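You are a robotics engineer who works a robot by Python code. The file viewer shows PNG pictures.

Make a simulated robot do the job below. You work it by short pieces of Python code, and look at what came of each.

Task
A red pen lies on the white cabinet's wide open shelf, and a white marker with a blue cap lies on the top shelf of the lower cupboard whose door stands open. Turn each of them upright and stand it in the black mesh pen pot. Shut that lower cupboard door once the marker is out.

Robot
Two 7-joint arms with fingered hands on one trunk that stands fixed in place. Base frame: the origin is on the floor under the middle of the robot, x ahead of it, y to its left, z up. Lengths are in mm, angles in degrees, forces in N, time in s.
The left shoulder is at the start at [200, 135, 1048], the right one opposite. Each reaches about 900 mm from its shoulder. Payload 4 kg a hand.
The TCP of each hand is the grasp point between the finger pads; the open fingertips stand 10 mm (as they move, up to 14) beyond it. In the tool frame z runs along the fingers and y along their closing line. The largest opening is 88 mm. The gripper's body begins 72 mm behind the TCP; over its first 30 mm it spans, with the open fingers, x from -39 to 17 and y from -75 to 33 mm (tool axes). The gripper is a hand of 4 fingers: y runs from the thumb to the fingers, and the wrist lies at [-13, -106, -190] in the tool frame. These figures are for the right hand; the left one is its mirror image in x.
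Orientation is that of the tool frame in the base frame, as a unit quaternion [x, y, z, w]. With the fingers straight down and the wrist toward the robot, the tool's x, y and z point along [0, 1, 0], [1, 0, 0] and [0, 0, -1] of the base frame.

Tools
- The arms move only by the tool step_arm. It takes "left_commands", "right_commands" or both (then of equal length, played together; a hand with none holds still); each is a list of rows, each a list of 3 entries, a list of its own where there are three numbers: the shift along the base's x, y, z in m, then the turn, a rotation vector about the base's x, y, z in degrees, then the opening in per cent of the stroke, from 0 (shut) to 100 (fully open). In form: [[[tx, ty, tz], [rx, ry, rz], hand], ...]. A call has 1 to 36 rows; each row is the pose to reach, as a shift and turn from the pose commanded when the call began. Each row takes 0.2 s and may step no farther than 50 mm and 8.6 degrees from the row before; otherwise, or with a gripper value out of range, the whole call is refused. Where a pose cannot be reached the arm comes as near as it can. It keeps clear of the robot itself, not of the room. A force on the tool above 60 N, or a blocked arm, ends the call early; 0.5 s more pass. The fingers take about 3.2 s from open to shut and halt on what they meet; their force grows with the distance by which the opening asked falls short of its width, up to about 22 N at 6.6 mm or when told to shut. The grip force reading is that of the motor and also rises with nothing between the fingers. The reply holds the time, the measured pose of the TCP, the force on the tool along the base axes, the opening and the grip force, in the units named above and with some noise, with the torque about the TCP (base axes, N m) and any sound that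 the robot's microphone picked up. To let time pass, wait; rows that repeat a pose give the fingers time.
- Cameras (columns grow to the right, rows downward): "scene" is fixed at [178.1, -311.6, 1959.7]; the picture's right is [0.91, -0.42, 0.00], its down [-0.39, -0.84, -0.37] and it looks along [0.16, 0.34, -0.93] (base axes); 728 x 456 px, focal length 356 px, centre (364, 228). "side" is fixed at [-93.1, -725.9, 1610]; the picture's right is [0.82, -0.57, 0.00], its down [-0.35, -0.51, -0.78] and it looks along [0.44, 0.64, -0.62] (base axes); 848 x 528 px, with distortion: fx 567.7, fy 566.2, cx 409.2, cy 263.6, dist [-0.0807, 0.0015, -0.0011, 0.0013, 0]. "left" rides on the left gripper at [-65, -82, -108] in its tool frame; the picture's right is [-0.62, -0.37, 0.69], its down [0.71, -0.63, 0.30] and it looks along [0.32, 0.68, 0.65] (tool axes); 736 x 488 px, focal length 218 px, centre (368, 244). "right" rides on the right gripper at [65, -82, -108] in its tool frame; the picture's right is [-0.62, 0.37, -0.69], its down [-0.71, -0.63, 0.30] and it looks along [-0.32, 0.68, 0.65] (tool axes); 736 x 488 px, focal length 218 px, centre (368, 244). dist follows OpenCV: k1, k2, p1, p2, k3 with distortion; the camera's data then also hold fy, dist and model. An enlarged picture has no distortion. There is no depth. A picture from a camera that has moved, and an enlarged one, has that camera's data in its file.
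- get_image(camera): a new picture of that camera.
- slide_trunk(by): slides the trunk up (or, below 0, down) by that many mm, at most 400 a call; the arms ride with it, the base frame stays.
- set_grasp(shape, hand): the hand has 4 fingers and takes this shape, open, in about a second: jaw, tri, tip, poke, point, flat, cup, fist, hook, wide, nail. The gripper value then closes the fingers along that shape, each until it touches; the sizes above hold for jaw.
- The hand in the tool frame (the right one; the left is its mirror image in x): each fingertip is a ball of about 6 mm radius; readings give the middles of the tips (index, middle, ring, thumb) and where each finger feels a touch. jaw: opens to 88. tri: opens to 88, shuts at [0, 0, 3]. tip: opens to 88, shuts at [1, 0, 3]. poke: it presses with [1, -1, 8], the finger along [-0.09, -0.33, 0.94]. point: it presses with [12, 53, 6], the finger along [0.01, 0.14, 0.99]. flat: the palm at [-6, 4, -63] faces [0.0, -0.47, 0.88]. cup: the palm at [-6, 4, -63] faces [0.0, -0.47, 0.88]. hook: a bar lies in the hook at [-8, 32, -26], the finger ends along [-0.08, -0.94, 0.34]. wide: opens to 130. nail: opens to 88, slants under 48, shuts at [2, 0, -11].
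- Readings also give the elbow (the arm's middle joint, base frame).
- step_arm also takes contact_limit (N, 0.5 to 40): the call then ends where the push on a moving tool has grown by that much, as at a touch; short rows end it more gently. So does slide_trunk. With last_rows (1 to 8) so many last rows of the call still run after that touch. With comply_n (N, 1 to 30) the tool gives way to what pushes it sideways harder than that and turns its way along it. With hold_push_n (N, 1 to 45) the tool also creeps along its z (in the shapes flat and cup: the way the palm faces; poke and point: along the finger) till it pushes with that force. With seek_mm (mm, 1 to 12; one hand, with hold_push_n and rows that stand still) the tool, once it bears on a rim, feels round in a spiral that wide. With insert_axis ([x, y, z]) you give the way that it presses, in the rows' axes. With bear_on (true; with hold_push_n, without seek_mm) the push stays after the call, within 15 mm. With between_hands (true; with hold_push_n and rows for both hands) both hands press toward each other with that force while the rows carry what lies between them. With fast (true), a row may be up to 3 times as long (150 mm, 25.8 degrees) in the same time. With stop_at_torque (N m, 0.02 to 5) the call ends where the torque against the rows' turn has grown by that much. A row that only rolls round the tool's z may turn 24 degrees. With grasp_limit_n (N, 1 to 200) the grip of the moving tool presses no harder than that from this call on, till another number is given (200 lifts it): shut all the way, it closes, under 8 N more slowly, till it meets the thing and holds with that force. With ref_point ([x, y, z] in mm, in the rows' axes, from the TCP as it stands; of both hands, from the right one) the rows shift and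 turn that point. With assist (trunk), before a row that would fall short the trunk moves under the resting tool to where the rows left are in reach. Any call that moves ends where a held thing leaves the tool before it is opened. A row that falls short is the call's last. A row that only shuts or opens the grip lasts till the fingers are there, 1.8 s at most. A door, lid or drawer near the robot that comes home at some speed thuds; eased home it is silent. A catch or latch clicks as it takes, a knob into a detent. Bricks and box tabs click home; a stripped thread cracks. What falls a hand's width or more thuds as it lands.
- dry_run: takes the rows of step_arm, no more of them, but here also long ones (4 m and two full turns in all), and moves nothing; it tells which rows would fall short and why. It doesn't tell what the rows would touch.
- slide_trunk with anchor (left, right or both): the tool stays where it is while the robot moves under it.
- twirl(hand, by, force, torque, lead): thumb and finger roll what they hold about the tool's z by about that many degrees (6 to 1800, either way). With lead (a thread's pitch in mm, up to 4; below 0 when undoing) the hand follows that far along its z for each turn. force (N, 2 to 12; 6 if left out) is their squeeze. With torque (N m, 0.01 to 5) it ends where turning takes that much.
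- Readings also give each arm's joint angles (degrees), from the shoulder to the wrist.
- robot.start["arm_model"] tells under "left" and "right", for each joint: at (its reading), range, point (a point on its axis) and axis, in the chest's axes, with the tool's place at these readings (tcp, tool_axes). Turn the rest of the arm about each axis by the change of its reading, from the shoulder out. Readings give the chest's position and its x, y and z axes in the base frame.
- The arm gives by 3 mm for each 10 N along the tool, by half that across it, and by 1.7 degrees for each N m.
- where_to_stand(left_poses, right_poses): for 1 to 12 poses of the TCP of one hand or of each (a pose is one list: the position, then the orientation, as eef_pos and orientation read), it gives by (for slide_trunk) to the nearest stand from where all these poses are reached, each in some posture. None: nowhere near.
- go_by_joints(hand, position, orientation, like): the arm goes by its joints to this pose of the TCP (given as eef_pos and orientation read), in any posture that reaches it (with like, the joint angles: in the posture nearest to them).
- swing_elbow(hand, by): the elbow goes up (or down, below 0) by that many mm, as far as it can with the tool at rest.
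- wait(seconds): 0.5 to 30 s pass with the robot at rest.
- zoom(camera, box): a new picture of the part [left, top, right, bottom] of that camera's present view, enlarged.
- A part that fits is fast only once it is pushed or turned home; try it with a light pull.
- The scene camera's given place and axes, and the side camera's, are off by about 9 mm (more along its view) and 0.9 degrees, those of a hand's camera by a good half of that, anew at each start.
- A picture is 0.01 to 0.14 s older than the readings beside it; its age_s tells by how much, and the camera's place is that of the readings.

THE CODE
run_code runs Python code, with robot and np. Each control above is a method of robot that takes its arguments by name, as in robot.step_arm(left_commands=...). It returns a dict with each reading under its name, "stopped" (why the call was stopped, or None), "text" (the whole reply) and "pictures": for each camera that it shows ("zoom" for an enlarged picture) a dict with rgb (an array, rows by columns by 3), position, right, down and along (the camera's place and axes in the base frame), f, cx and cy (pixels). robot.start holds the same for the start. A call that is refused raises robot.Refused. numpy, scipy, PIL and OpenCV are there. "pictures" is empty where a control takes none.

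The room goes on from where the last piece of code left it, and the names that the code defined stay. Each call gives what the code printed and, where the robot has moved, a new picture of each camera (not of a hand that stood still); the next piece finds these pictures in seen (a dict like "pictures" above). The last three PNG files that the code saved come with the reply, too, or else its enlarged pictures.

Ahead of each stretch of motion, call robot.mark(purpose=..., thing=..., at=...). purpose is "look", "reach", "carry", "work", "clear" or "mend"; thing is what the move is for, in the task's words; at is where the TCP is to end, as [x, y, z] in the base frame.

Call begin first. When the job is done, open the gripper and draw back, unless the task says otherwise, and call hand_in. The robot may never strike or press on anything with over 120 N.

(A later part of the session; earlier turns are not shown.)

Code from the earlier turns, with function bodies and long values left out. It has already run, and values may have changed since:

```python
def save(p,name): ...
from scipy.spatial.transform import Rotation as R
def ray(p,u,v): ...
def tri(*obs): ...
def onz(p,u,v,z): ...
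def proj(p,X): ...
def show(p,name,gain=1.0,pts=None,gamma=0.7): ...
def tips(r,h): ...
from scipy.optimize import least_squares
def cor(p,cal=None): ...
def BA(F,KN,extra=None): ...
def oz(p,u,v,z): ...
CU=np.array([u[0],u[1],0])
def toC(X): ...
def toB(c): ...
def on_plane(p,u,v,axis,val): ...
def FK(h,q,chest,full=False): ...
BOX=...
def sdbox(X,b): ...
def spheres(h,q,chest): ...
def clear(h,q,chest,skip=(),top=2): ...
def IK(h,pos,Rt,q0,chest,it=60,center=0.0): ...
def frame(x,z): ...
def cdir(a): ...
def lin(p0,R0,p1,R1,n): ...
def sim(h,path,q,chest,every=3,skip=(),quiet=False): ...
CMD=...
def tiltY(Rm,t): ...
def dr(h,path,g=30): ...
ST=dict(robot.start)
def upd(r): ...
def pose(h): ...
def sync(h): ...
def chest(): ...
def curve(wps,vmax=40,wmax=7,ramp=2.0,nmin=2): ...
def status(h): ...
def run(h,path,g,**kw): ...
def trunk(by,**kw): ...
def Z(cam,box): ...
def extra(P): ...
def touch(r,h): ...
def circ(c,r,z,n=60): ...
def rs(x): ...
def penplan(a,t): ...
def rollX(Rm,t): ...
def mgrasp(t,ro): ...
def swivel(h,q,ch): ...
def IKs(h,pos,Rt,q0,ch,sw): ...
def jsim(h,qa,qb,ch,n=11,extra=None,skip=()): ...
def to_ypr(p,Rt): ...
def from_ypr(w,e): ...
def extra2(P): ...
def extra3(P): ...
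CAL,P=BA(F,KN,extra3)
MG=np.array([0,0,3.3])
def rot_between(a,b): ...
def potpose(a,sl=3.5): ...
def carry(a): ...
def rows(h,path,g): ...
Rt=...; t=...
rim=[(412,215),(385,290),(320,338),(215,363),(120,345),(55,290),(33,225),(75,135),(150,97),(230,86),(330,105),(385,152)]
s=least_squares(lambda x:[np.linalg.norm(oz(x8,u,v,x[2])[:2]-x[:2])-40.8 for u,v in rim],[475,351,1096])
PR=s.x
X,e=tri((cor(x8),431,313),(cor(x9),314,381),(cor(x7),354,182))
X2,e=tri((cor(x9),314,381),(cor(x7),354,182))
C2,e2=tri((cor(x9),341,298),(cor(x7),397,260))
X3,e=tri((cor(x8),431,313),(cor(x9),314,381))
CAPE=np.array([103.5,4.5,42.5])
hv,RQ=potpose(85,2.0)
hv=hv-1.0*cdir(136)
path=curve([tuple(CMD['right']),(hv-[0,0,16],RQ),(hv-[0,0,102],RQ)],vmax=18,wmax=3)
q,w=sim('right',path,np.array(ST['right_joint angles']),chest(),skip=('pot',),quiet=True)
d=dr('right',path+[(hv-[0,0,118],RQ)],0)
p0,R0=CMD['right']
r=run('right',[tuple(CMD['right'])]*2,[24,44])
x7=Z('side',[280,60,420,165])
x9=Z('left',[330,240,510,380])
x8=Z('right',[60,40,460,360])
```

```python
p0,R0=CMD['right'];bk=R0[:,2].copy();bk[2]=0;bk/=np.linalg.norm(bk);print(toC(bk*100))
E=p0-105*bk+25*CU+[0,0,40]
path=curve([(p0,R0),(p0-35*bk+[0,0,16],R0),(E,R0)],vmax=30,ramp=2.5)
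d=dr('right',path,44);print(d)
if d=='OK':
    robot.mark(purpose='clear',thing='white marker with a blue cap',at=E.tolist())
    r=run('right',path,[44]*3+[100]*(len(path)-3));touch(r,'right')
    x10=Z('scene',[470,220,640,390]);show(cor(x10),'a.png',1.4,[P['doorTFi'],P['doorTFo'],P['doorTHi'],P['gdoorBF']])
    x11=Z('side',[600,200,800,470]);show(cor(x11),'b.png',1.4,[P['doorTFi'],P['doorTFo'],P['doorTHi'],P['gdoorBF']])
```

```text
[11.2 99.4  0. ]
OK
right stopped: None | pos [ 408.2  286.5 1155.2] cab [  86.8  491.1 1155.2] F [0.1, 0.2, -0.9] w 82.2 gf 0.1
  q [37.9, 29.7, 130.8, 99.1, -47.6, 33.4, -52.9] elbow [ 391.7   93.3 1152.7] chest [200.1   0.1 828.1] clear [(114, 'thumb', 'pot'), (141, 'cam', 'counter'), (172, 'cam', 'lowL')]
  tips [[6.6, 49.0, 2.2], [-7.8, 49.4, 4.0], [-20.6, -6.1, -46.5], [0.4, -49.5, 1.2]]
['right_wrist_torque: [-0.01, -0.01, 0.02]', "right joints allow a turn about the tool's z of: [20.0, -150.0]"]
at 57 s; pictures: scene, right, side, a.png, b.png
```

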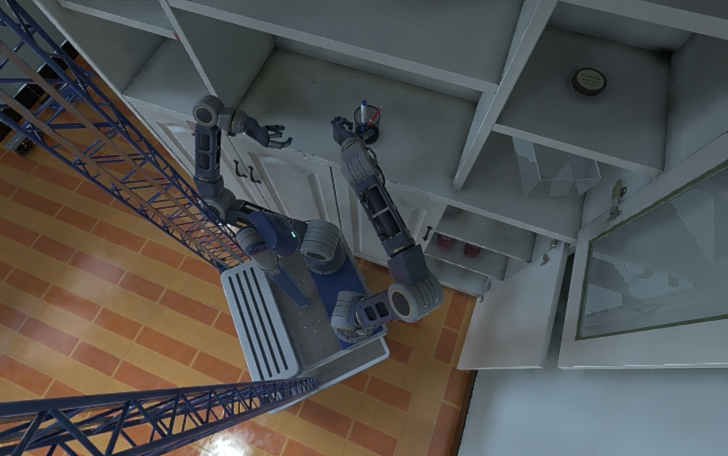

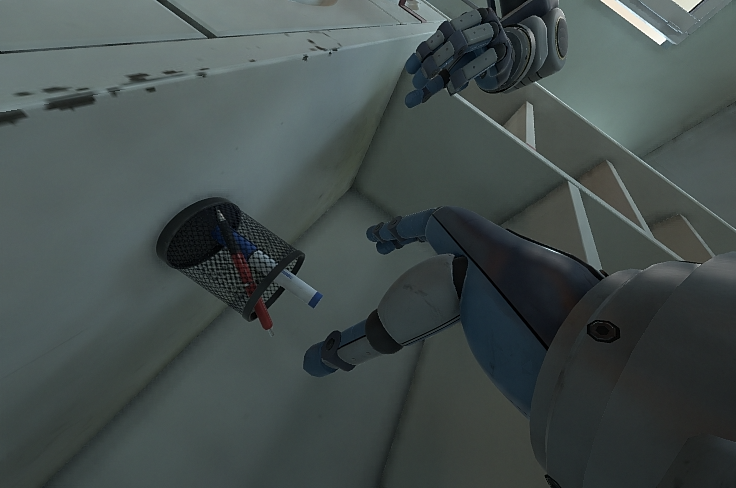

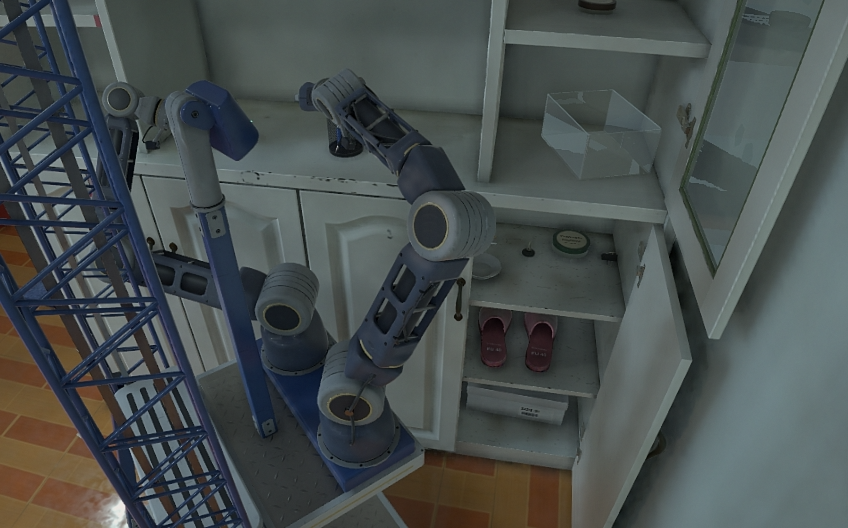

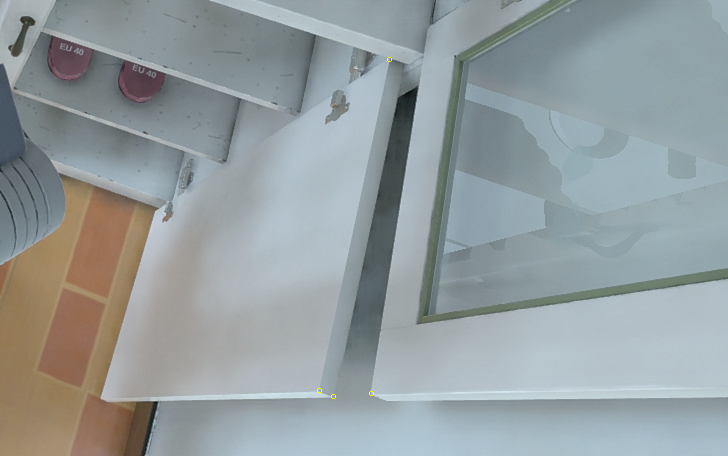

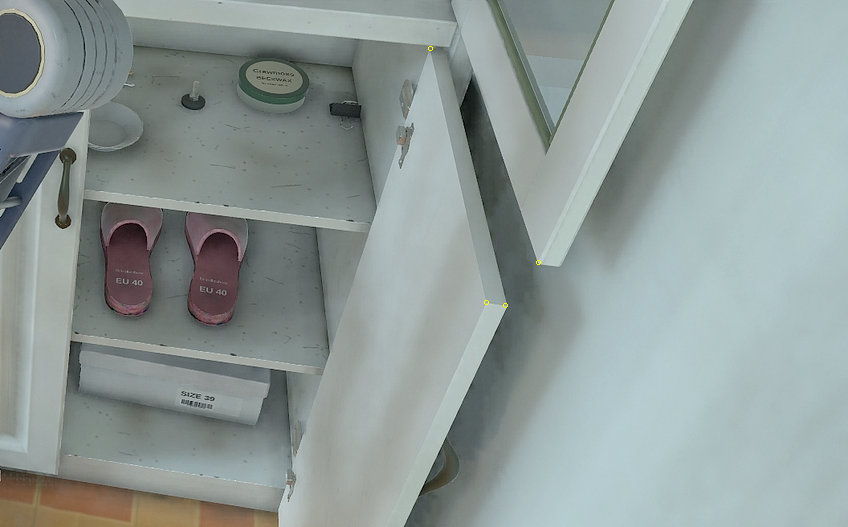

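```python
for n in('doorTFi','doorTFo','doorTHi','cdoorTR','gdoorBF'): print(n,toC(P[n]))
print('outer hinge corner',toC(tri((cor(x10),403,63),(cor(x11),446,50))[0]))
HG=np.array([793.5,448.0]);BOX['wall']=([852,-1500,0],[900,900,2500])
def dpt(th,r,off,z):   # r along the door, off out of its outer face
    a=np.radians(180+th);d=np.array([np.cos(a),np.sin(a)]);nn=np.array([-d[1],d[0]])
    return toB(np.r_[HG+r*d+off*nn,z])
print(toC(dpt(88,378,0,900)),toC(dpt(88,345,6,900)),toC(dpt(0,345,6,900)))
FT=np.array([-1,49.5,2.5]);TT=np.array([0,-49.5,1])
def Rdoor(psi,pit): return tiltY(frame([0,0,1],cdir(90+psi)),-pit)
def Rthumb(a,pit): return tiltY(frame([0,0,-1],cdir(a)),pit)
p0,R0=CMD['right'];qR=np.array(ST['right_joint angles']);ch=chest()
def transit(pre,Rd):
    w0,e0=to_ypr(p0,R0);w1,e1=to_ypr(pre,Rd)
    return curve([(p0,R0),from_ypr([390,190,1240],e0+(e1-e0)*0.3),from_ypr([570,-70,1170],e0+(e1-e0)*0.7),(pre,Rd)],vmax=44,wmax=7.8)
for name,Rd,T in(('fing20/35',Rdoor(20,35),FT),('fing25/45',Rdoor(25,45),FT),('fing25/55',Rdoor(25,55),FT),('thumb',Rthumb(68,40),TT)):
    pre=dpt(88,425,18,900)-Rd@T;tp=transit(pre,Rd)
    arc=[(dpt(88,342,18,900)-Rd@T,Rd)]+[(dpt(th,342,6,900)-Rd@T,Rd) for th in np.linspace(88,0,9)]
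    print(name,len(tp),to_ypr(pre,Rd),dr('right',tp+arc,100));q,w=sim('right',tp,qR,ch,every=6);print(w)
    q,w=sim('right',arc,q,ch,every=2,skip=('door','hinge'));print(w)
```

```text
doorTFi [764.7  70.8 961.5]
doorTFo [778.9  69.8 961.8]
doorTHi [776.8 447.9 961.6]
cdoorTR [411.5 448.5 961.7]
gdoorBF [ 792.9   78.1 1005.8]
outer hinge corner [792.5 448.6 961.4]
[780.3  70.2 900. ] [787.5 103.  900. ] [448.5 442.  900. ]
fing20/35 25 (array([ 706.8, -184.9, 1000.9]), array([67.4, 27.3, 67.2])) (row 32: joint 4 at its end (1 is at the shoulder); short by 33.0 mm and 0.0 degrees; another p
0 [  99.6  488.5 1154. ] [ 40.  31. 132. 100. -48.  34. -52.] 0.0 [(114, 'thumb', 'pot'), (141, 'cam', 'counter')]
6 [ 317.  390. 1134.] [ 71.  51. 145. 108. -41.  46. -30.] 0.0 [(137, 'palm', 'div'), (173, 'thumb', 'counter')]
12 [ 472.1  226.  1098. ] [ 97.  68. 145. 109. -33.  59. -10.] 0.0 [(240, 'wrist', 'gdoor'), (248, 'palm', 'div')]
18 [ 616.5   79.2 1027.7] [108.  80. 134.  97. -39.  72.  10.] 0.0 [(108, 'palm', 'gdoor'), (135, 'palm', 'door')]
24 [750.6   4.3 902.3] [108.  88. 116.  85. -47.  69.  24.] 0.0 [(29, 'palm', 'wall'), (87, 'palm', 'door')]
(29, 'palm', 'wall')
0 [753.5  87.3 902.3] [104.  85. 113.  92. -51.  59.  33.] 0.0 [(26, 'palm', 'wall'), (53, 'palm', 'gdoor')]
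2 [676.4  95.1 902.3] [113.  85. 115. 110. -51.  54.  41.] 0.0 [(75, 'palm', 'gdoor'), (103, 'palm', 'wall')]
4 [556.2 146.1 902.3] [123.  82. 121. 134. -55.  43.  59.] 0.0 [(174, 'palm', 'gdoor'), (223, 'palm', 'wall')]
6 [463.9 238.4 902.3] [123.  66. 128. 146. -69.  26.  94.] 54.3 [(236, 'palm', 'counter'), (236, 'palm', 'gdoor')]
8 [412.9 358.5 902.3] [ 110.   38.  131.  146. -121.   20.  167.] 59.6 [(102, 'palm', 'counter'), (116, 'thumb', 'lowL')]
9 [405.5 423.7 902.3] [  86.   35.  118.  144. -122.   30.  171.] 0.0 [(51, 'palm', 'counter'), (53, 'palm', 'lowL')]
(26, 'palm', 'wall')
fing25/45 25 (array([ 716.8, -173.8, 1027.8]), array([68.2, 34.4, 59. ])) OK
0 [  99.4  488.5 1153.8] [ 39.  31. 132. 100. -48.  34. -52.] 0.0 [(114, 'thumb', 'pot'), (141, 'cam', 'counter')]
6 [ 316.4  388.4 1128.7] [ 70.  51. 145. 108. -41.  48. -32.] 0.0 [(140, 'palm', 'div'), (171, 'thumb', 'counter')]
12 [ 472.1  216.4 1084.8] [ 98.  68. 145. 109. -32.  62. -15.] 0.0 [(243, 'wrist', 'gdoor'), (252, 'palm', 'div')]
18 [ 616.5   68.8 1010.9] [108.  79. 133.  97. -40.  77.   3.] 0.0 [(112, 'palm', 'gdoor'), (129, 'palm', 'door')]
24 [752.2   0.7 902.5] [106.  84. 116.  81. -50.  75.  18.] 0.0 [(26, 'palm', 'wall'), (81, 'palm', 'door')]
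(26, 'palm', 'wall')
0 [755.1  83.7 902.5] [101.  82. 114.  88. -53.  66.  26.] 0.0 [(23, 'palm', 'wall'), (40, 'palm', 'gdoor')]
2 [678.   91.5 902.5] [111.  82. 116. 106. -52.  61.  35.] 0.0 [(65, 'palm', 'gdoor'), (100, 'palm', 'wall')]
4 [557.8 142.5 902.5] [120.  79. 123. 130. -53.  51.  52.] 0.0 [(167, 'palm', 'gdoor'), (220, 'palm', 'wall')]
6 [465.5 234.8 902.5] [121.  63. 130. 145. -58.  33.  77.] 0.0 [(223, 'palm', 'counter'), (242, 'palm', 'lowL')]
8 [414.5 355.  902.5] [123.  30. 138. 145. -72.   8. 113.] 0.0 [(104, 'palm', 'counter'), (111, 'palm', 'lowL')]
9 [407.1 420.1 902.5] [ 118.   17.  138.  138. -110.    4.  158.] 0.0 [(41, 'palm', 'counter'), (49, 'palm', 'lowL')]
(23, 'palm', 'wall')
fing25/55 25 (array([ 706.5, -151.7, 1051. ]), array([62.3, 40.9, 49.3])) OK
0 [  99.5  488.7 1153.7] [ 39.  31. 132. 100. -48.  34. -52.] 0.0 [(113, 'thumb', 'pot'), (141, 'cam', 'counter')]
6 [ 319.6  389.4 1124.6] [ 70.  50. 145. 108. -42.  49. -33.] 0.0 [(139, 'palm', 'div'), (168, 'thumb', 'counter')]
12 [ 482.6  209.4 1074.1] [ 99.  68. 145. 110. -35.  65. -18.] 0.0 [(245, 'wrist', 'gdoor'), (253, 'palm', 'counter')]
18 [627.4  59.4 997.3] [108.  78. 133.  97. -45.  79.  -1.] 0.0 [(107, 'palm', 'gdoor'), (120, 'palm', 'door')]
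24 [752.1   1.2 902.6] [106.  81. 116.  84. -56.  75.  17.] 0.0 [(29, 'palm', 'wall'), (73, 'palm', 'door')]
(29, 'palm', 'wall')
0 [755.   84.1 902.6] [101.  78. 114.  90. -58.  68.  26.] 0.0 [(26, 'palm', 'wall'), (29, 'palm', 'gdoor')]
2 [677.8  91.9 902.6] [110.  78. 117. 107. -58.  64.  35.] 0.0 [(60, 'palm', 'gdoor'), (104, 'palm', 'wall')]
4 [557.6 142.9 902.6] [119.  74. 126. 130. -57.  56.  53.] 0.0 [(168, 'palm', 'gdoor'), (224, 'palm', 'wall')]
6 [465.3 235.2 902.6] [119.  59. 134. 143. -59.  41.  78.] 0.0 [(214, 'palm', 'counter'), (233, 'palm', 'lowL')]
8 [414.3 355.4 902.6] [114.  31. 138. 140. -63.  24. 102.] 0.0 [(95, 'palm', 'counter'), (103, 'palm', 'lowL')]
9 [406.9 420.5 902.6] [111.  17. 136. 133. -60.  17. 105.] 0.0 [(31, 'palm', 'counter'), (41, 'palm', 'lowL')]
(26, 'palm', 'wall')
thumb 23 (array([ 797.2, -126.6, 1032.4]), array([112.5,  30.9, -63.2])) OK
0 [  99.4  488.2 1154.4] [ 39.  32. 131. 100. -48.  34. -54.] 0.0 [(114, 'thumb', 'pot'), (141, 'cam', 'counter')]
6 [ 312.8  370.7 1137.5] [ 69.  55. 146. 108. -29.  51. -77.] 0.0 [(158, 'thumb', 'div'), (186, 'palm', 'counter')]
12 [ 450.9  163.8 1083.9] [101.  72. 146. 107. -10.  77. -99.] 0.0 [(234, 'wrist', 'gdoor'), (274, 'cam', 'door')]
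18 [644.7  53.5 971.3] [  93.   89.  138.   84.  -32.  105. -109.] 0.0 [(101, 'wrist', 'wall'), (107, 'thumb', 'door')]
22 [750.5  40.5 900.6] [  85.   90.  131.   62.  -44.  113. -124.] 0.0 [(1, 'wrist', 'wall'), (54, 'palm', 'door')]
(1, 'wrist', 'wall')
0 [753.4 123.4 900.6] [  77.   93.  136.   68.  -50.  107. -116.] 0.0 [(-3, 'wrist', 'wall'), (23, 'palm', 'gdoor')]
2 [676.2 131.2 900.6] [  83.   98.  138.   90.  -47.  100. -104.] 0.0 [(65, 'j7', 'gdoor'), (73, 'wrist', 'wall')]
4 [556.1 182.2 900.6] [ 87. 101. 139. 117. -45.  86. -86.] 0.0 [(140, 'wrist', 'gdoor'), (192, 'wrist', 'wall')]
6 [463.8 274.5 900.6] [ 79.  95. 137. 132. -53.  68. -68.] 0.0 [(176, 'palm', 'counter'), (177, 'palm', 'lowL')]
8 [412.7 394.7 900.6] [ 62.  83. 127. 131. -68.  54. -53.] 0.0 [(56, 'palm', 'lowL'), (57, 'palm', 'counter')]
9 [405.3 459.8 900.6] [ 53.  79. 121. 124. -75.  51. -50.] 0.0 [(-9, 'palm', 'lowL'), (-4, 'palm', 'counter')]
(-9, 'palm', 'lowL')
at 57 s; pictures: scene, side
```

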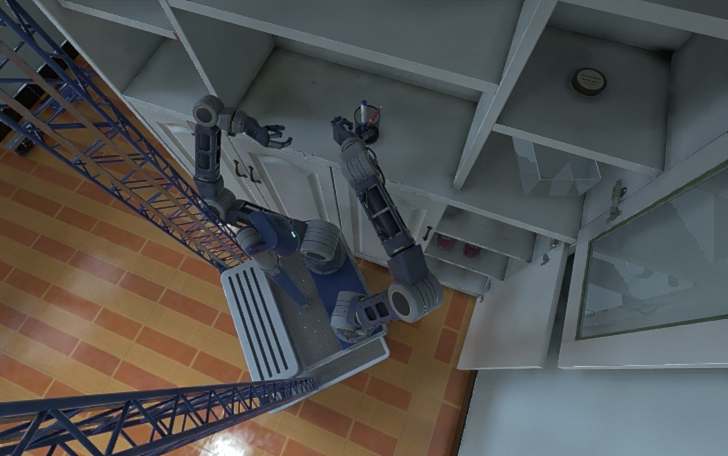

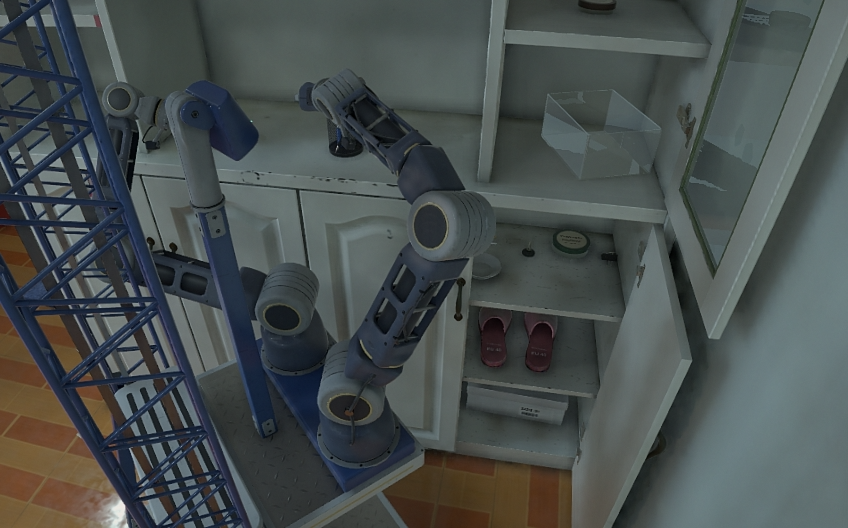

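```python
ZD=895
def Rarc(th): 
    f=np.clip((88-th)/50,0,1);f=f*f*(3-2*f);return Rdoor(14+26*f,42+6*f)
Rd=Rarc(88);pre=dpt(88,425,16,ZD)-Rd@FT;tp=transit(pre,Rd)
arc=[(dpt(88,342,18,ZD)-Rd@FT,Rd)]+[(dpt(th,342,6,ZD)-Rarc(th)@FT,Rarc(th)) for th in np.linspace(88,0,9)]
d=dr('right',tp+arc,100);print(d,len(tp));q,w=sim('right',tp,qR,ch,quiet=True);print(w,toC(FK('right',q,ch,True)[2][3]))
q,w2=sim('right',arc,q,ch,every=1,skip=('door','hinge'))
tc=[round(min(sdbox(toC(np.array([p+Rt@FT,p+Rt@TT,p+Rt@[0,55,-40]])),b).min() for b in BOX.values())) for p,Rt in tp];print(tc)
if d=='OK' and w[0]>20 and min(tc)>30:
    robot.mark(purpose='reach',thing='lower cupboard door',at=arc[0][0].tolist())
    upd(robot.set_grasp(shape='jaw',hand='right'))
    r=run('right',tp,100,grasp_limit_n=200);touch(r,'right')
    edge=[dpt(88,378,o,z) for o in(0,-15) for z in(961,900,840,780)]
    x12=Z('right',[150,60,560,400]);show(cor(x12),'a.png',1.3,edge)
```

```text
OK 26
(39, 'palm', 'wall') [ 407.9 -269.5  882.6]
0 [751.8  92.5 897.4] [106.  80. 111.  98. -58.  54.  41.] 0.0 [(34, 'palm', 'wall'), (48, 'palm', 'gdoor')]
1 [739.8  92.9 897.4] [108.  80. 111. 101. -58.  53.  42.] 0.0 [(46, 'palm', 'wall'), (49, 'palm', 'gdoor')]
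2 [675.5  97.7 897.4] [115.  80. 114. 112. -56.  53.  44.] 0.0 [(75, 'palm', 'gdoor'), (108, 'palm', 'wall')]
3 [615.3 111.5 897.5] [117.  81. 119. 119. -53.  56.  43.] 0.0 [(116, 'palm', 'gdoor'), (163, 'palm', 'wall')]
4 [561.3 136.6 897.5] [117.  81. 122. 125. -49.  57.  41.] 0.0 [(161, 'palm', 'gdoor'), (212, 'palm', 'wall')]
5 [513.8 174.3 897.5] [114.  79. 124. 132. -47.  54.  44.] 0.0 [(204, 'palm', 'gdoor'), (257, 'palm', 'wall')]
6 [472.6 224.2 897.5] [112.  71. 126. 138. -49.  44.  53.] 0.0 [(219, 'palm', 'counter'), (243, 'palm', 'gdoor')]
7 [441.3 281.8 897.5] [108.  60. 125. 141. -52.  32.  65.] 0.0 [(162, 'palm', 'counter'), (178, 'palm', 'lowL')]
8 [421.6 344.3 897.5] [102.  45. 122. 140. -54.  20.  75.] 0.0 [(100, 'palm', 'counter'), (113, 'palm', 'lowL')]
9 [414.2 409.5 897.5] [ 92.  32. 114. 134. -55.  12.  81.] 0.0 [(38, 'palm', 'counter'), (54, 'palm', 'lowL')]
[71, 76, 83, 97, 125, 123, 127, 115, 108, 120, 146, 176, 201, 223, 246, 228, 197, 166, 137, 108, 76, 43, 25, 34, 44, 45]
at 57 s; pictures: scene, side
```

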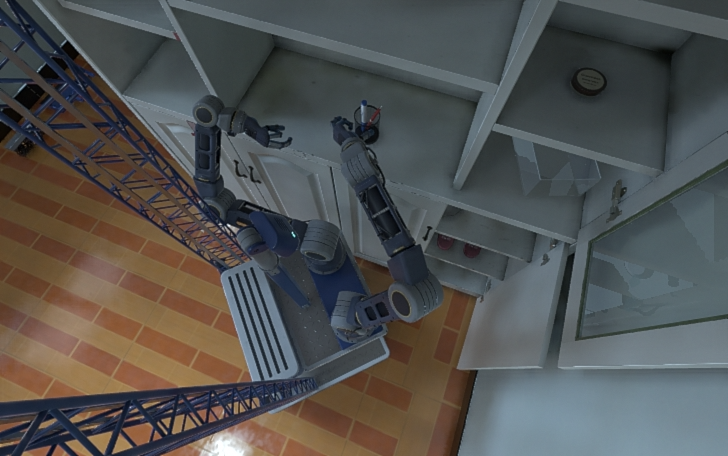

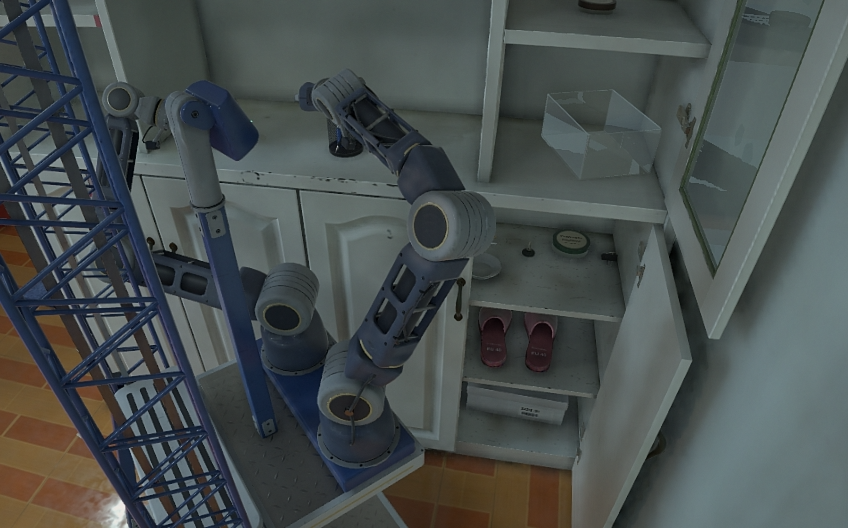

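```python
def transit(pre,Rd):
    w0,e0=to_ypr(p0,R0);w1,e1=to_ypr(pre,Rd)
    return curve([(p0,R0),from_ypr([385,170,1240],e0+(e1-e0)*0.3),from_ypr([550,-115,1155],e0+(e1-e0)*0.72),(pre,Rd)],vmax=44,wmax=7.8)
tp=transit(pre,Rd)
d=dr('right',tp+arc[::2],100);print(d,len(tp));q,w=sim('right',tp,qR,ch,quiet=True);print(w)
tc=[round(min(sdbox(toC(np.array([p+Rt@FT,p+Rt@TT,p+Rt@[0,55,-40]])),b).min() for b in BOX.values())) for p,Rt in tp];print(tc)
if d=='OK' and w[0]>20 and min(tc)>30:
    robot.mark(purpose='reach',thing='lower cupboard door',at=arc[0][0].tolist())
    upd(robot.set_grasp(shape='jaw',hand='right'))
    r=run('right',tp,100,grasp_limit_n=200);touch(r,'right')
    edge=[dpt(88,378,o,z) for o in(0,-15) for z in(961,900,840,780)]
    x12=Z('right',[150,60,560,400]);show(cor(x12),'a.png',1.3,edge)
```

```text
(row 6: joint 3 at its end (1 is at the shoulder); short by 11.0 mm and 2.0 degrees; another po 26
(39, 'palm', 'wall')
[71, 78, 88, 103, 131, 136, 143, 132, 131, 146, 173, 204, 229, 255, 281, 255, 226, 195, 163, 128, 93, 62, 43, 41, 46, 45]
at 57 s; pictures: scene, side
```

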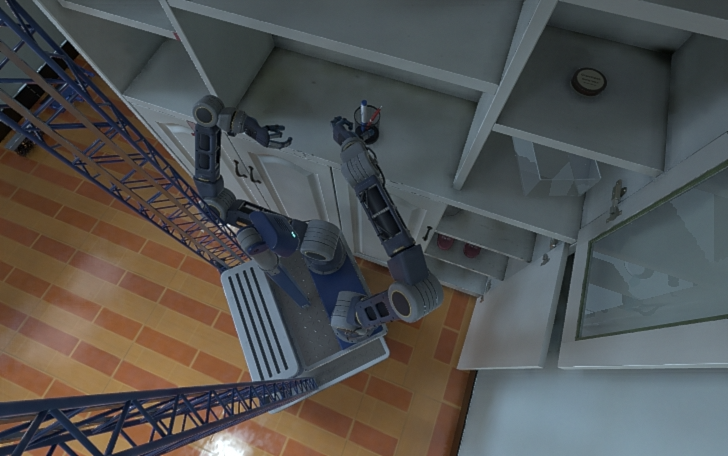

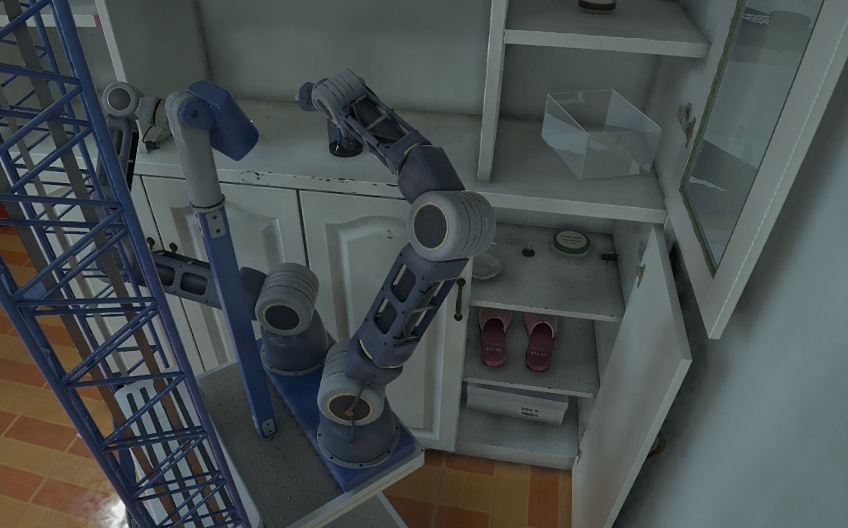

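```python
def transit(pre,Rd):
    w0,e0=to_ypr(p0,R0);w1,e1=to_ypr(pre,Rd)
    return curve([(p0,R0),from_ypr([425,215,1235],e0+(e1-e0)*0.3),from_ypr([555,-120,1155],e0+(e1-e0)*0.72),(pre,Rd)],vmax=44,wmax=7.8)
tp=transit(pre,Rd)
d=dr('right',tp+arc[::2],100);print(d,len(tp));q,w=sim('right',tp,qR,ch,quiet=True);print(w)
tc=[round(min(sdbox(toC(np.array([p+Rt@FT,p+Rt@TT,p+Rt@[0,55,-40]])),b).min() for b in BOX.values())) for p,Rt in tp];print(tc)
if d=='OK' and w[0]>20 and min(tc)>30:
    robot.mark(purpose='reach',thing='lower cupboard door',at=arc[0][0].tolist())
    upd(robot.set_grasp(shape='jaw',hand='right'))
    r=run('right',tp,100,grasp_limit_n=200);touch(r,'right')
    edge=[dpt(88,378,o,z) for o in(0,-15) for z in(961,900,840,780)]
    x12=Z('right',[150,60,560,400]);show(cor(x12),'a.png',1.3,edge)
```

```text
OK 26
(39, 'palm', 'wall')
[70, 71, 73, 87, 108, 88, 89, 77, 70, 90, 124, 164, 195, 226, 259, 252, 225, 197, 167, 133, 98, 66, 44, 41, 46, 45]
right stopped: None | pos [ 535.  -521.6  896. ] cab [747.1   8.3 896. ] F [-0.5, -0.4, -0.4] w 82.2 gf 0.0
  q [115.8, 72.8, 102.6, 93.2, -37.4, 53.4, 20.6] elbow [ 384.7 -268.5  940.7] chest [199.9  -0.4 827.4] clear [(41, 'palm', 'wall'), (83, 'palm', 'door'), (109, 'palm', 'gdoor')]
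  tips [[4.7, 47.9, 1.4], [-8.9, 49.7, 3.7], [-23.3, 50.2, -0.1], [0.0, -50.7, 0.4]]
['right_wrist_torque: [0.01, -0.04, -0.02]', "right joints allow a turn about the tool's z of: [120.0, -110.0]"]
at 64 s; pictures: scene, right, side, a.png
```

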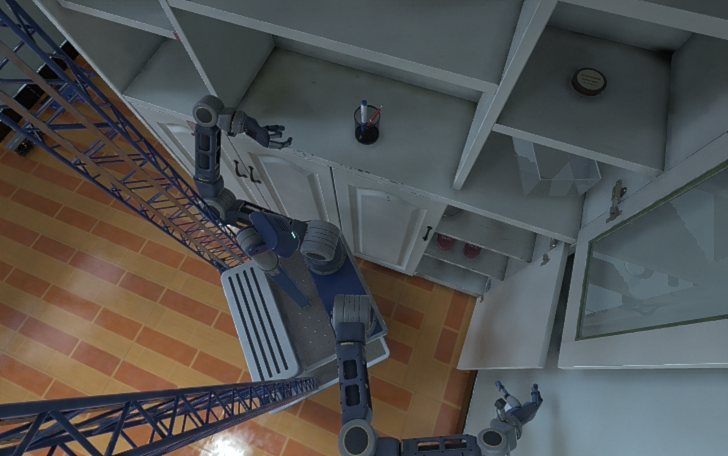

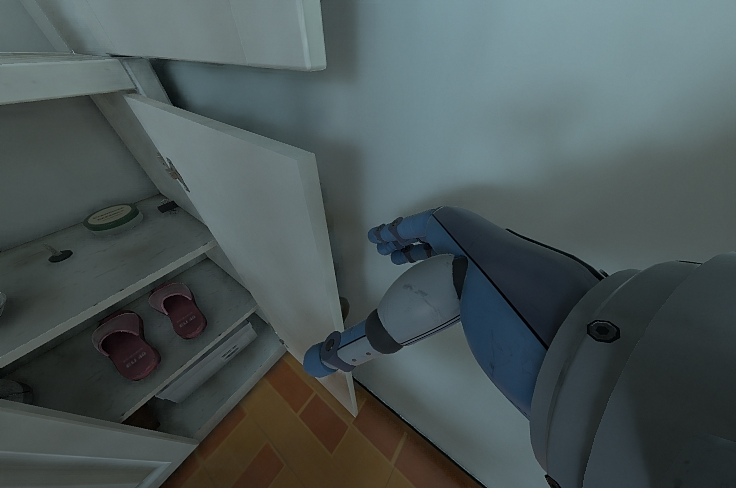

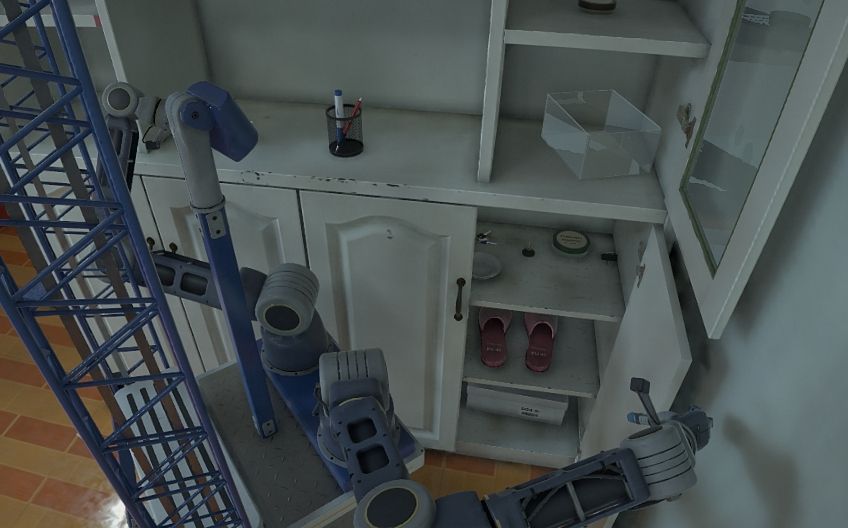

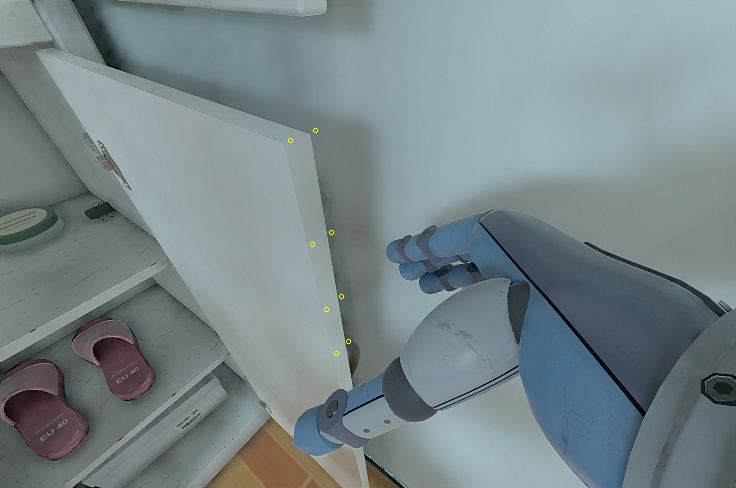

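```python
HP={'thumb':([0,-50,1],7),'thumbm':([0,-47,-28],10),'thumbb':([0,-38,-55],16),'palm':([-6,4,-63],3),'idx':([5,49,2],6),'mid':([-9,50,3],6),'ring':([-23,50,0],6),'idxm':([8,50,-25],8),'cam':([65,-82,-110],24)}
def doorclear(th,p,Rt):
    a=np.radians(180+th);d=np.array([np.cos(a),np.sin(a)]);nn=np.array([-d[1],d[0]]);o={}
    for k,(c,rr) in HP.items():
        X=toC(p+Rt@np.array(c,float));L=np.array([(X[:2]-HG)@d,(X[:2]-HG)@nn,X[2]]);o[k]=round(float(sdbox(L,([0,-17,45],[379,0,962]))-rr))
    return o
RC=344
def apose(th,off=6): return (dpt(th,RC,off,ZD)-Rarc(th)@FT,Rarc(th))
for th in(88,75,60,45,30,15,0): print(th,doorclear(th,*apose(th)))
path=curve([tuple(CMD['right']),apose(88,15)],vmax=22)
r=run('right',path,100);touch(r,'right')
if not r['stopped'] and np.linalg.norm(ST['right_contact_force'])<4:
    robot.mark(purpose='work',thing='lower cupboard door',at=apose(0)[0].tolist())
    ths=[89,88,86.5,84.5,82,79,75.5,72,68.5,65,61.5,58,54.5,51.5,49,47,45.7,45]
    path=[apose(t) for t in ths];d=dr('right',path,100);print(d)
    if d=='OK': r=run('right',path,100);touch(r,'right')
```

```text
88 {'thumb': 66, 'thumbm': 55, 'thumbb': 42, 'palm': 25, 'idx': -1, 'mid': 2, 'ring': 5, 'idxm': 2, 'cam': 92}
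75 {'thumb': 56, 'thumbm': 48, 'thumbb': 39, 'palm': 30, 'idx': -2, 'mid': 3, 'ring': 10, 'idxm': 6, 'cam': 88}
60 {'thumb': 51, 'thumbm': 49, 'thumbb': 44, 'palm': 36, 'idx': -4, 'mid': 5, 'ring': 15, 'idxm': 9, 'cam': 89}
45 {'thumb': 57, 'thumbm': 55, 'thumbb': 50, 'palm': 48, 'idx': -4, 'mid': 6, 'ring': 18, 'idxm': 10, 'cam': 93}
30 {'thumb': 60, 'thumbm': 61, 'thumbb': 57, 'palm': 58, 'idx': -4, 'mid': 5, 'ring': 18, 'idxm': 9, 'cam': 98}
15 {'thumb': 66, 'thumbm': 68, 'thumbb': 66, 'palm': 65, 'idx': -4, 'mid': 5, 'ring': 16, 'idxm': 8, 'cam': 104}
0 {'thumb': 74, 'thumbm': 77, 'thumbb': 75, 'palm': 69, 'idx': -3, 'mid': 4, 'ring': 13, 'idxm': 7, 'cam': 111}
right stopped: None | pos [ 594.5 -463.   900.6] cab [747.9  91.8 900.6] F [-0.8, -0.2, -0.7] w 82.2 gf 0.0
  q [110.6, 67.8, 100.4, 99.0, -39.5, 43.7, 29.3] elbow [ 406.2 -241.8  970. ] chest [200.   -0.4 827.2] clear [(2, 'palm', 'door'), (39, 'palm', 'wall'), (47, 'palm', 'gdoor')]
  tips [[4.7, 47.9, 1.4], [-8.9, 49.7, 3.7], [-23.3, 50.2, -0.1], [0.0, -50.7, 0.4]]
['right_wrist_torque: [0.0, -0.02, 0.02]', "right joints allow a turn about the tool's z of: [130.0, -120.0]"]
OK
right stopped: None | pos [ 483.5 -245.7  897.9] cab [515.9 167.3 897.9] F [-0.1, 0.5, 0.0] w 82.2 gf 0.0
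  q [122.1, 68.6, 119.5, 131.1, -33.3, 45.9, 30.2] elbow [ 341.2 -267.5  973.9] chest [199.9  -0.3 827.1] clear [(168, 'palm', 'door'), (202, 'palm', 'gdoor'), (256, 'palm', 'wall')]
  tips [[4.7, 47.9, 1.4], [-8.9, 49.7, 3.7], [-23.3, 50.2, -0.1], [0.0, -50.7, 0.4]]
['right_wrist_torque: [-0.03, 0.02, -0.02]', "right joints allow a turn about the tool's z of: [200.0, -200.0]"]
at 69 s; pictures: scene, right, side
```

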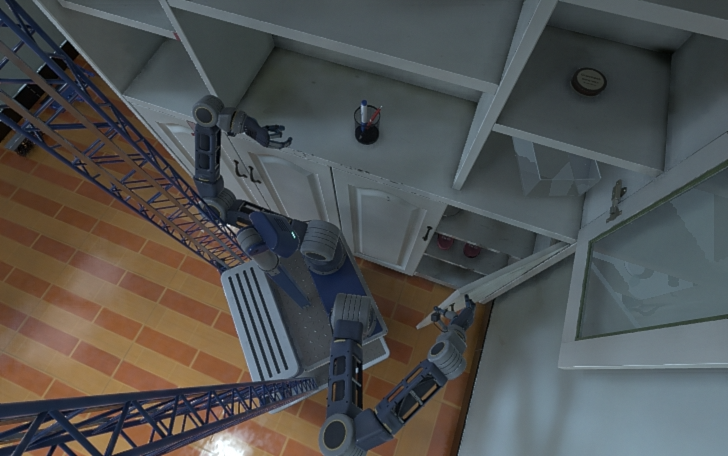

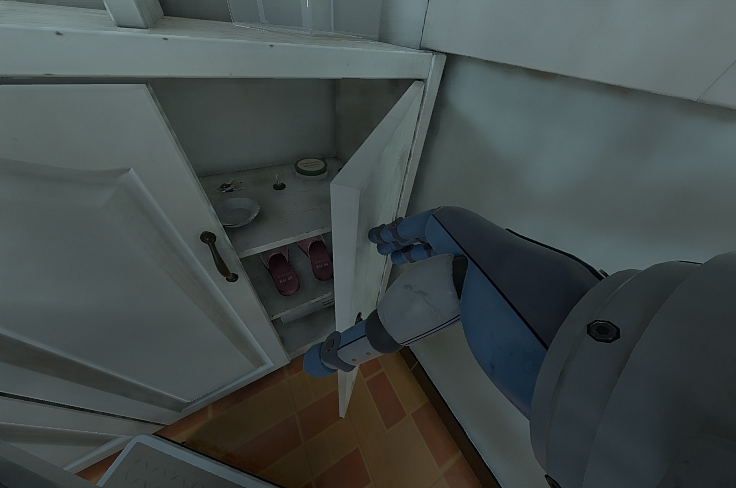

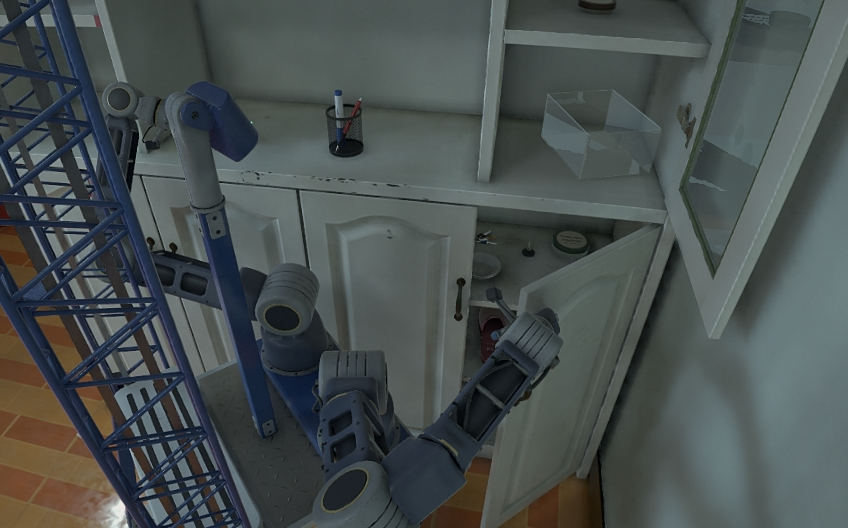

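```python
pc=dict(seen['right'],cam='right');X=toC(oz(pc,359,187,961.5));print(X,np.linalg.norm(X[:2]-HG),np.degrees(np.arctan2(*(HG-X[:2])[::-1])))
print('neighbour corner',toC(oz(pc,145,84,961.5)))
ths=[44.3,43,41,38.5,35.5,32,28.5,25,21.5,18,15,12.3,10,8,6.4,5.1,4.1,3.4,3]
path=[apose(t,9) for t in ths];d=dr('right',path+[apose(-1.5,9)],100);print(d)
q,w=sim('right',path,np.array(ST['right_joint angles']),chest(),every=6,skip=('door','hinge'))
if d=='OK': r=run('right',path,100);touch(r,'right')
```

```text
[520.5 184.9 961.5] 379.1275921709575 43.94184196301947
neighbour corner [412.6 434.4 961.5]
OK
0 [515.6 169.5 897.5] [122.  68. 119. 131. -33.  45.  30.] 0.0 [(202, 'palm', 'gdoor'), (256, 'palm', 'wall')]
6 [458.2 243.4 897.5] [119.  57. 123. 140. -30.  31.  39.] 0.0 [(200, 'palm', 'counter'), (220, 'palm', 'lowL')]
12 [419.  346.9 897.5] [110.  37. 124. 140. -25.  13.  47.] 0.0 [(97, 'palm', 'counter'), (109, 'palm', 'lowL')]
18 [413.1 388.5 897.5] [102.  30. 119. 137. -23.   9.  49.] 0.0 [(57, 'palm', 'counter'), (70, 'palm', 'lowL')]
right stopped: None | pos [567.6 -15.9 898.1] cab [413.2 389.4 898.1] F [-0.3, 0.6, 0.0] w 82.1 gf 0.1
  q [102.1, 30.3, 120.0, 136.4, -25.5, 9.9, 52.3] elbow [ 356.   -78.7 1146.5] chest [200.   -0.1 827.1] clear [(57, 'palm', 'counter'), (70, 'palm', 'lowL'), (93, 'palm', 'lowLin')]
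  tips [[4.7, 47.9, 1.4], [-8.9, 49.7, 3.7], [-23.3, 50.2, -0.1], [0.0, -50.7, 0.4]]
['right_wrist_torque: [-0.02, -0.04, 0.01]', "right joints allow a turn about the tool's z of: [150.0, -250.0]", 'heard: click']
at 74 s; pictures: scene, right, side
```

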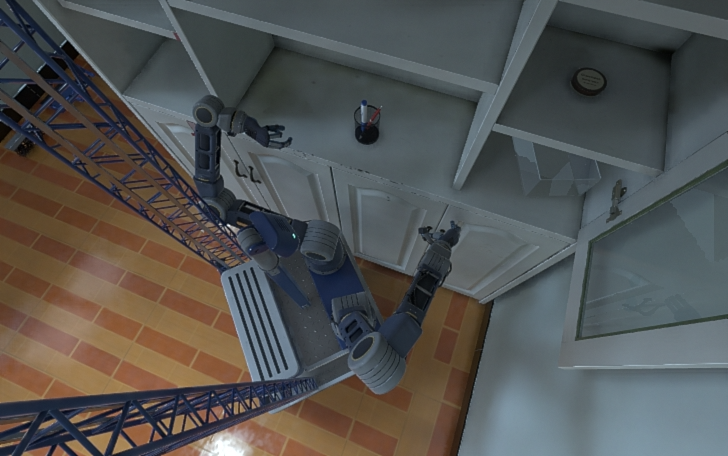

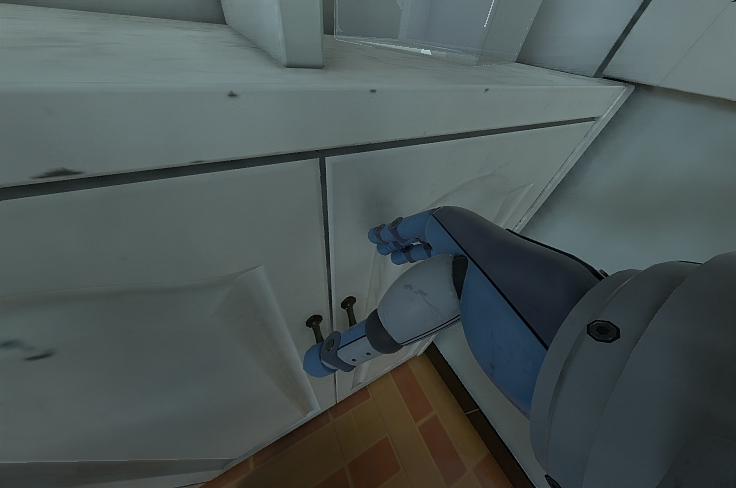

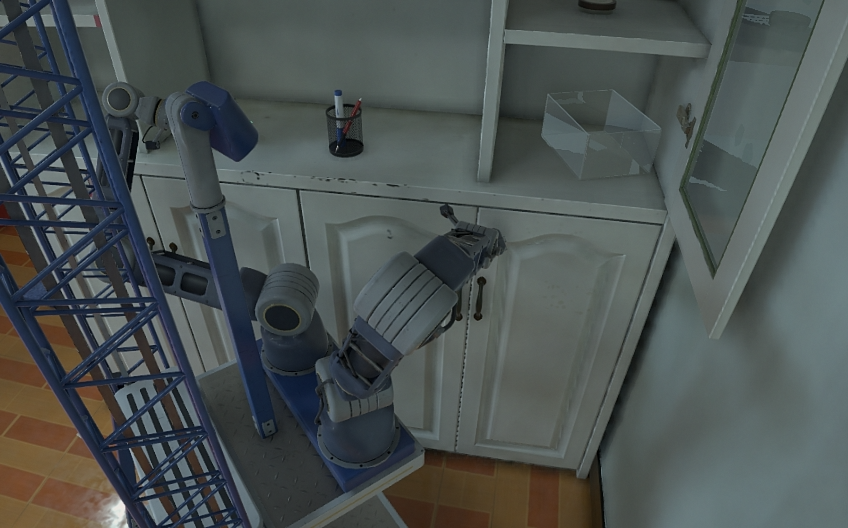

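```python
x13=Z('right',[220,100,460,260]);show(cor(x13),'a.png',1.4)
x14=Z('side',[280,70,420,165]);show(cor(x14),'b.png',1.4)
x15=Z('side',[400,170,700,490]);show(cor(x15),'c.png',1.4)
```

```text
at 74 s; pictures: a.png, b.png, c.png
```

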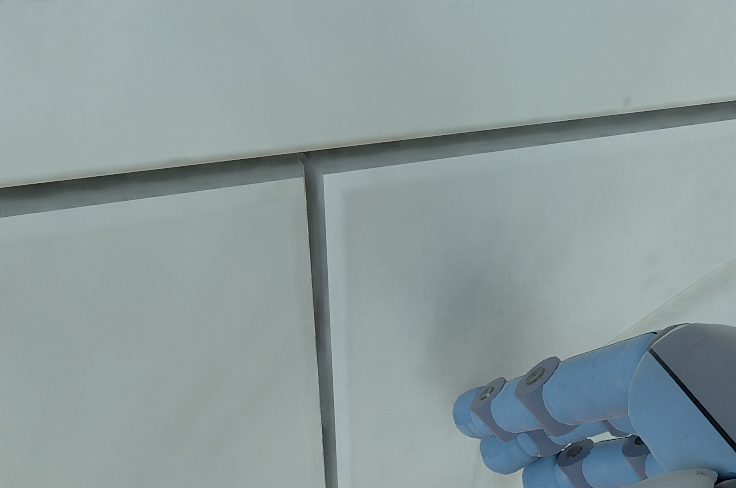

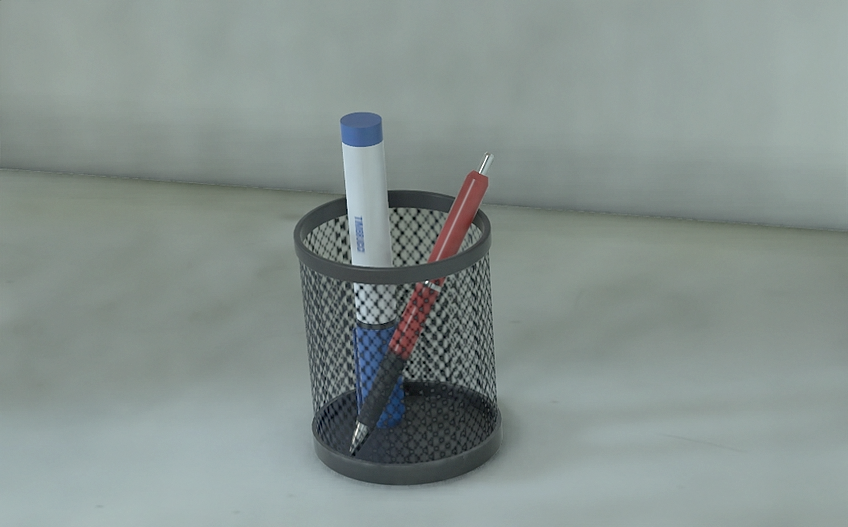

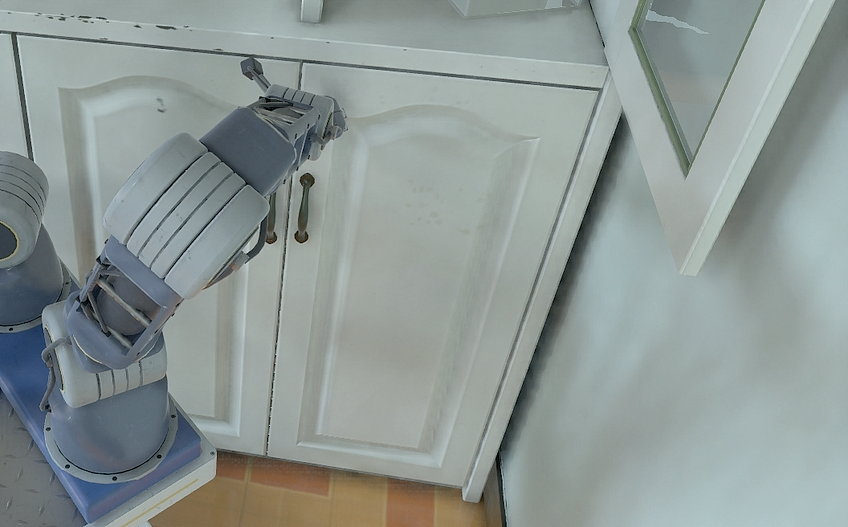

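```python
p0,R0=CMD['right'];E=p0+toB([70,-110,50])
path=curve([(p0,R0),(E,R0)],vmax=32);d=dr('right',path,100);print(d)
if d=='OK':
    robot.mark(purpose='clear',thing='lower cupboard door',at=E.tolist())
    r=upd(robot.step_arm(right_commands=rows('right',path,100),left_commands=[[[0,0,0],[0,0,0],100]]*len(path)))
    status('right');status('left');touch(r,'right')
    x14=Z('scene',[325,85,415,150]);show(cor(x14),'b.png',1.4)
```

```text
OK
right stopped: None | pos [ 538.1 -143.9  948.3] cab [482.7 278.  948.3] F [0.1, 0.5, -0.5] w 82.1 gf 0.1
  q [111.6, 52.7, 124.5, 128.6, -29.4, 36.0, 42.1] elbow [ 373.6 -195.2 1062.4] chest [200.   -0.2 827.5] clear [(165, 'palm', 'counter'), (203, 'palm', 'door'), (203, 'palm', 'lowL')]
  tips [[4.7, 47.9, 1.4], [-8.9, 49.7, 3.7], [-23.3, 50.2, -0.1], [0.0, -50.7, 0.4]]
left stopped: None | pos [ 225.3  394.1 1090. ] cab [-118.7  438.2 1090. ] F [-0.1, 0.4, -0.3] w 86.7 gf 0.0
  q [-37.7, -82.3, -32.2, 93.0, -6.8, 95.9, -107.2] elbow [-304.4  211.   906.5] chest [200.   -0.2 827.5] clear [(60, 'wrist', 'divL'), (63, 'cam', 'counter'), (94, 'cam', 'lowL')]
  tips [[-6.9, 45.7, 3.8], [7.1, 49.3, 3.1], [21.3, -6.7, -46.6], [-0.5, -50.4, 1.0]]
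['right_wrist_torque: [0.02, 0.0, 0.02]', "right joints allow a turn about the tool's z of: [120.0, -220.0]"]
at 75 s; pictures: scene, right, left, side, b.png
```

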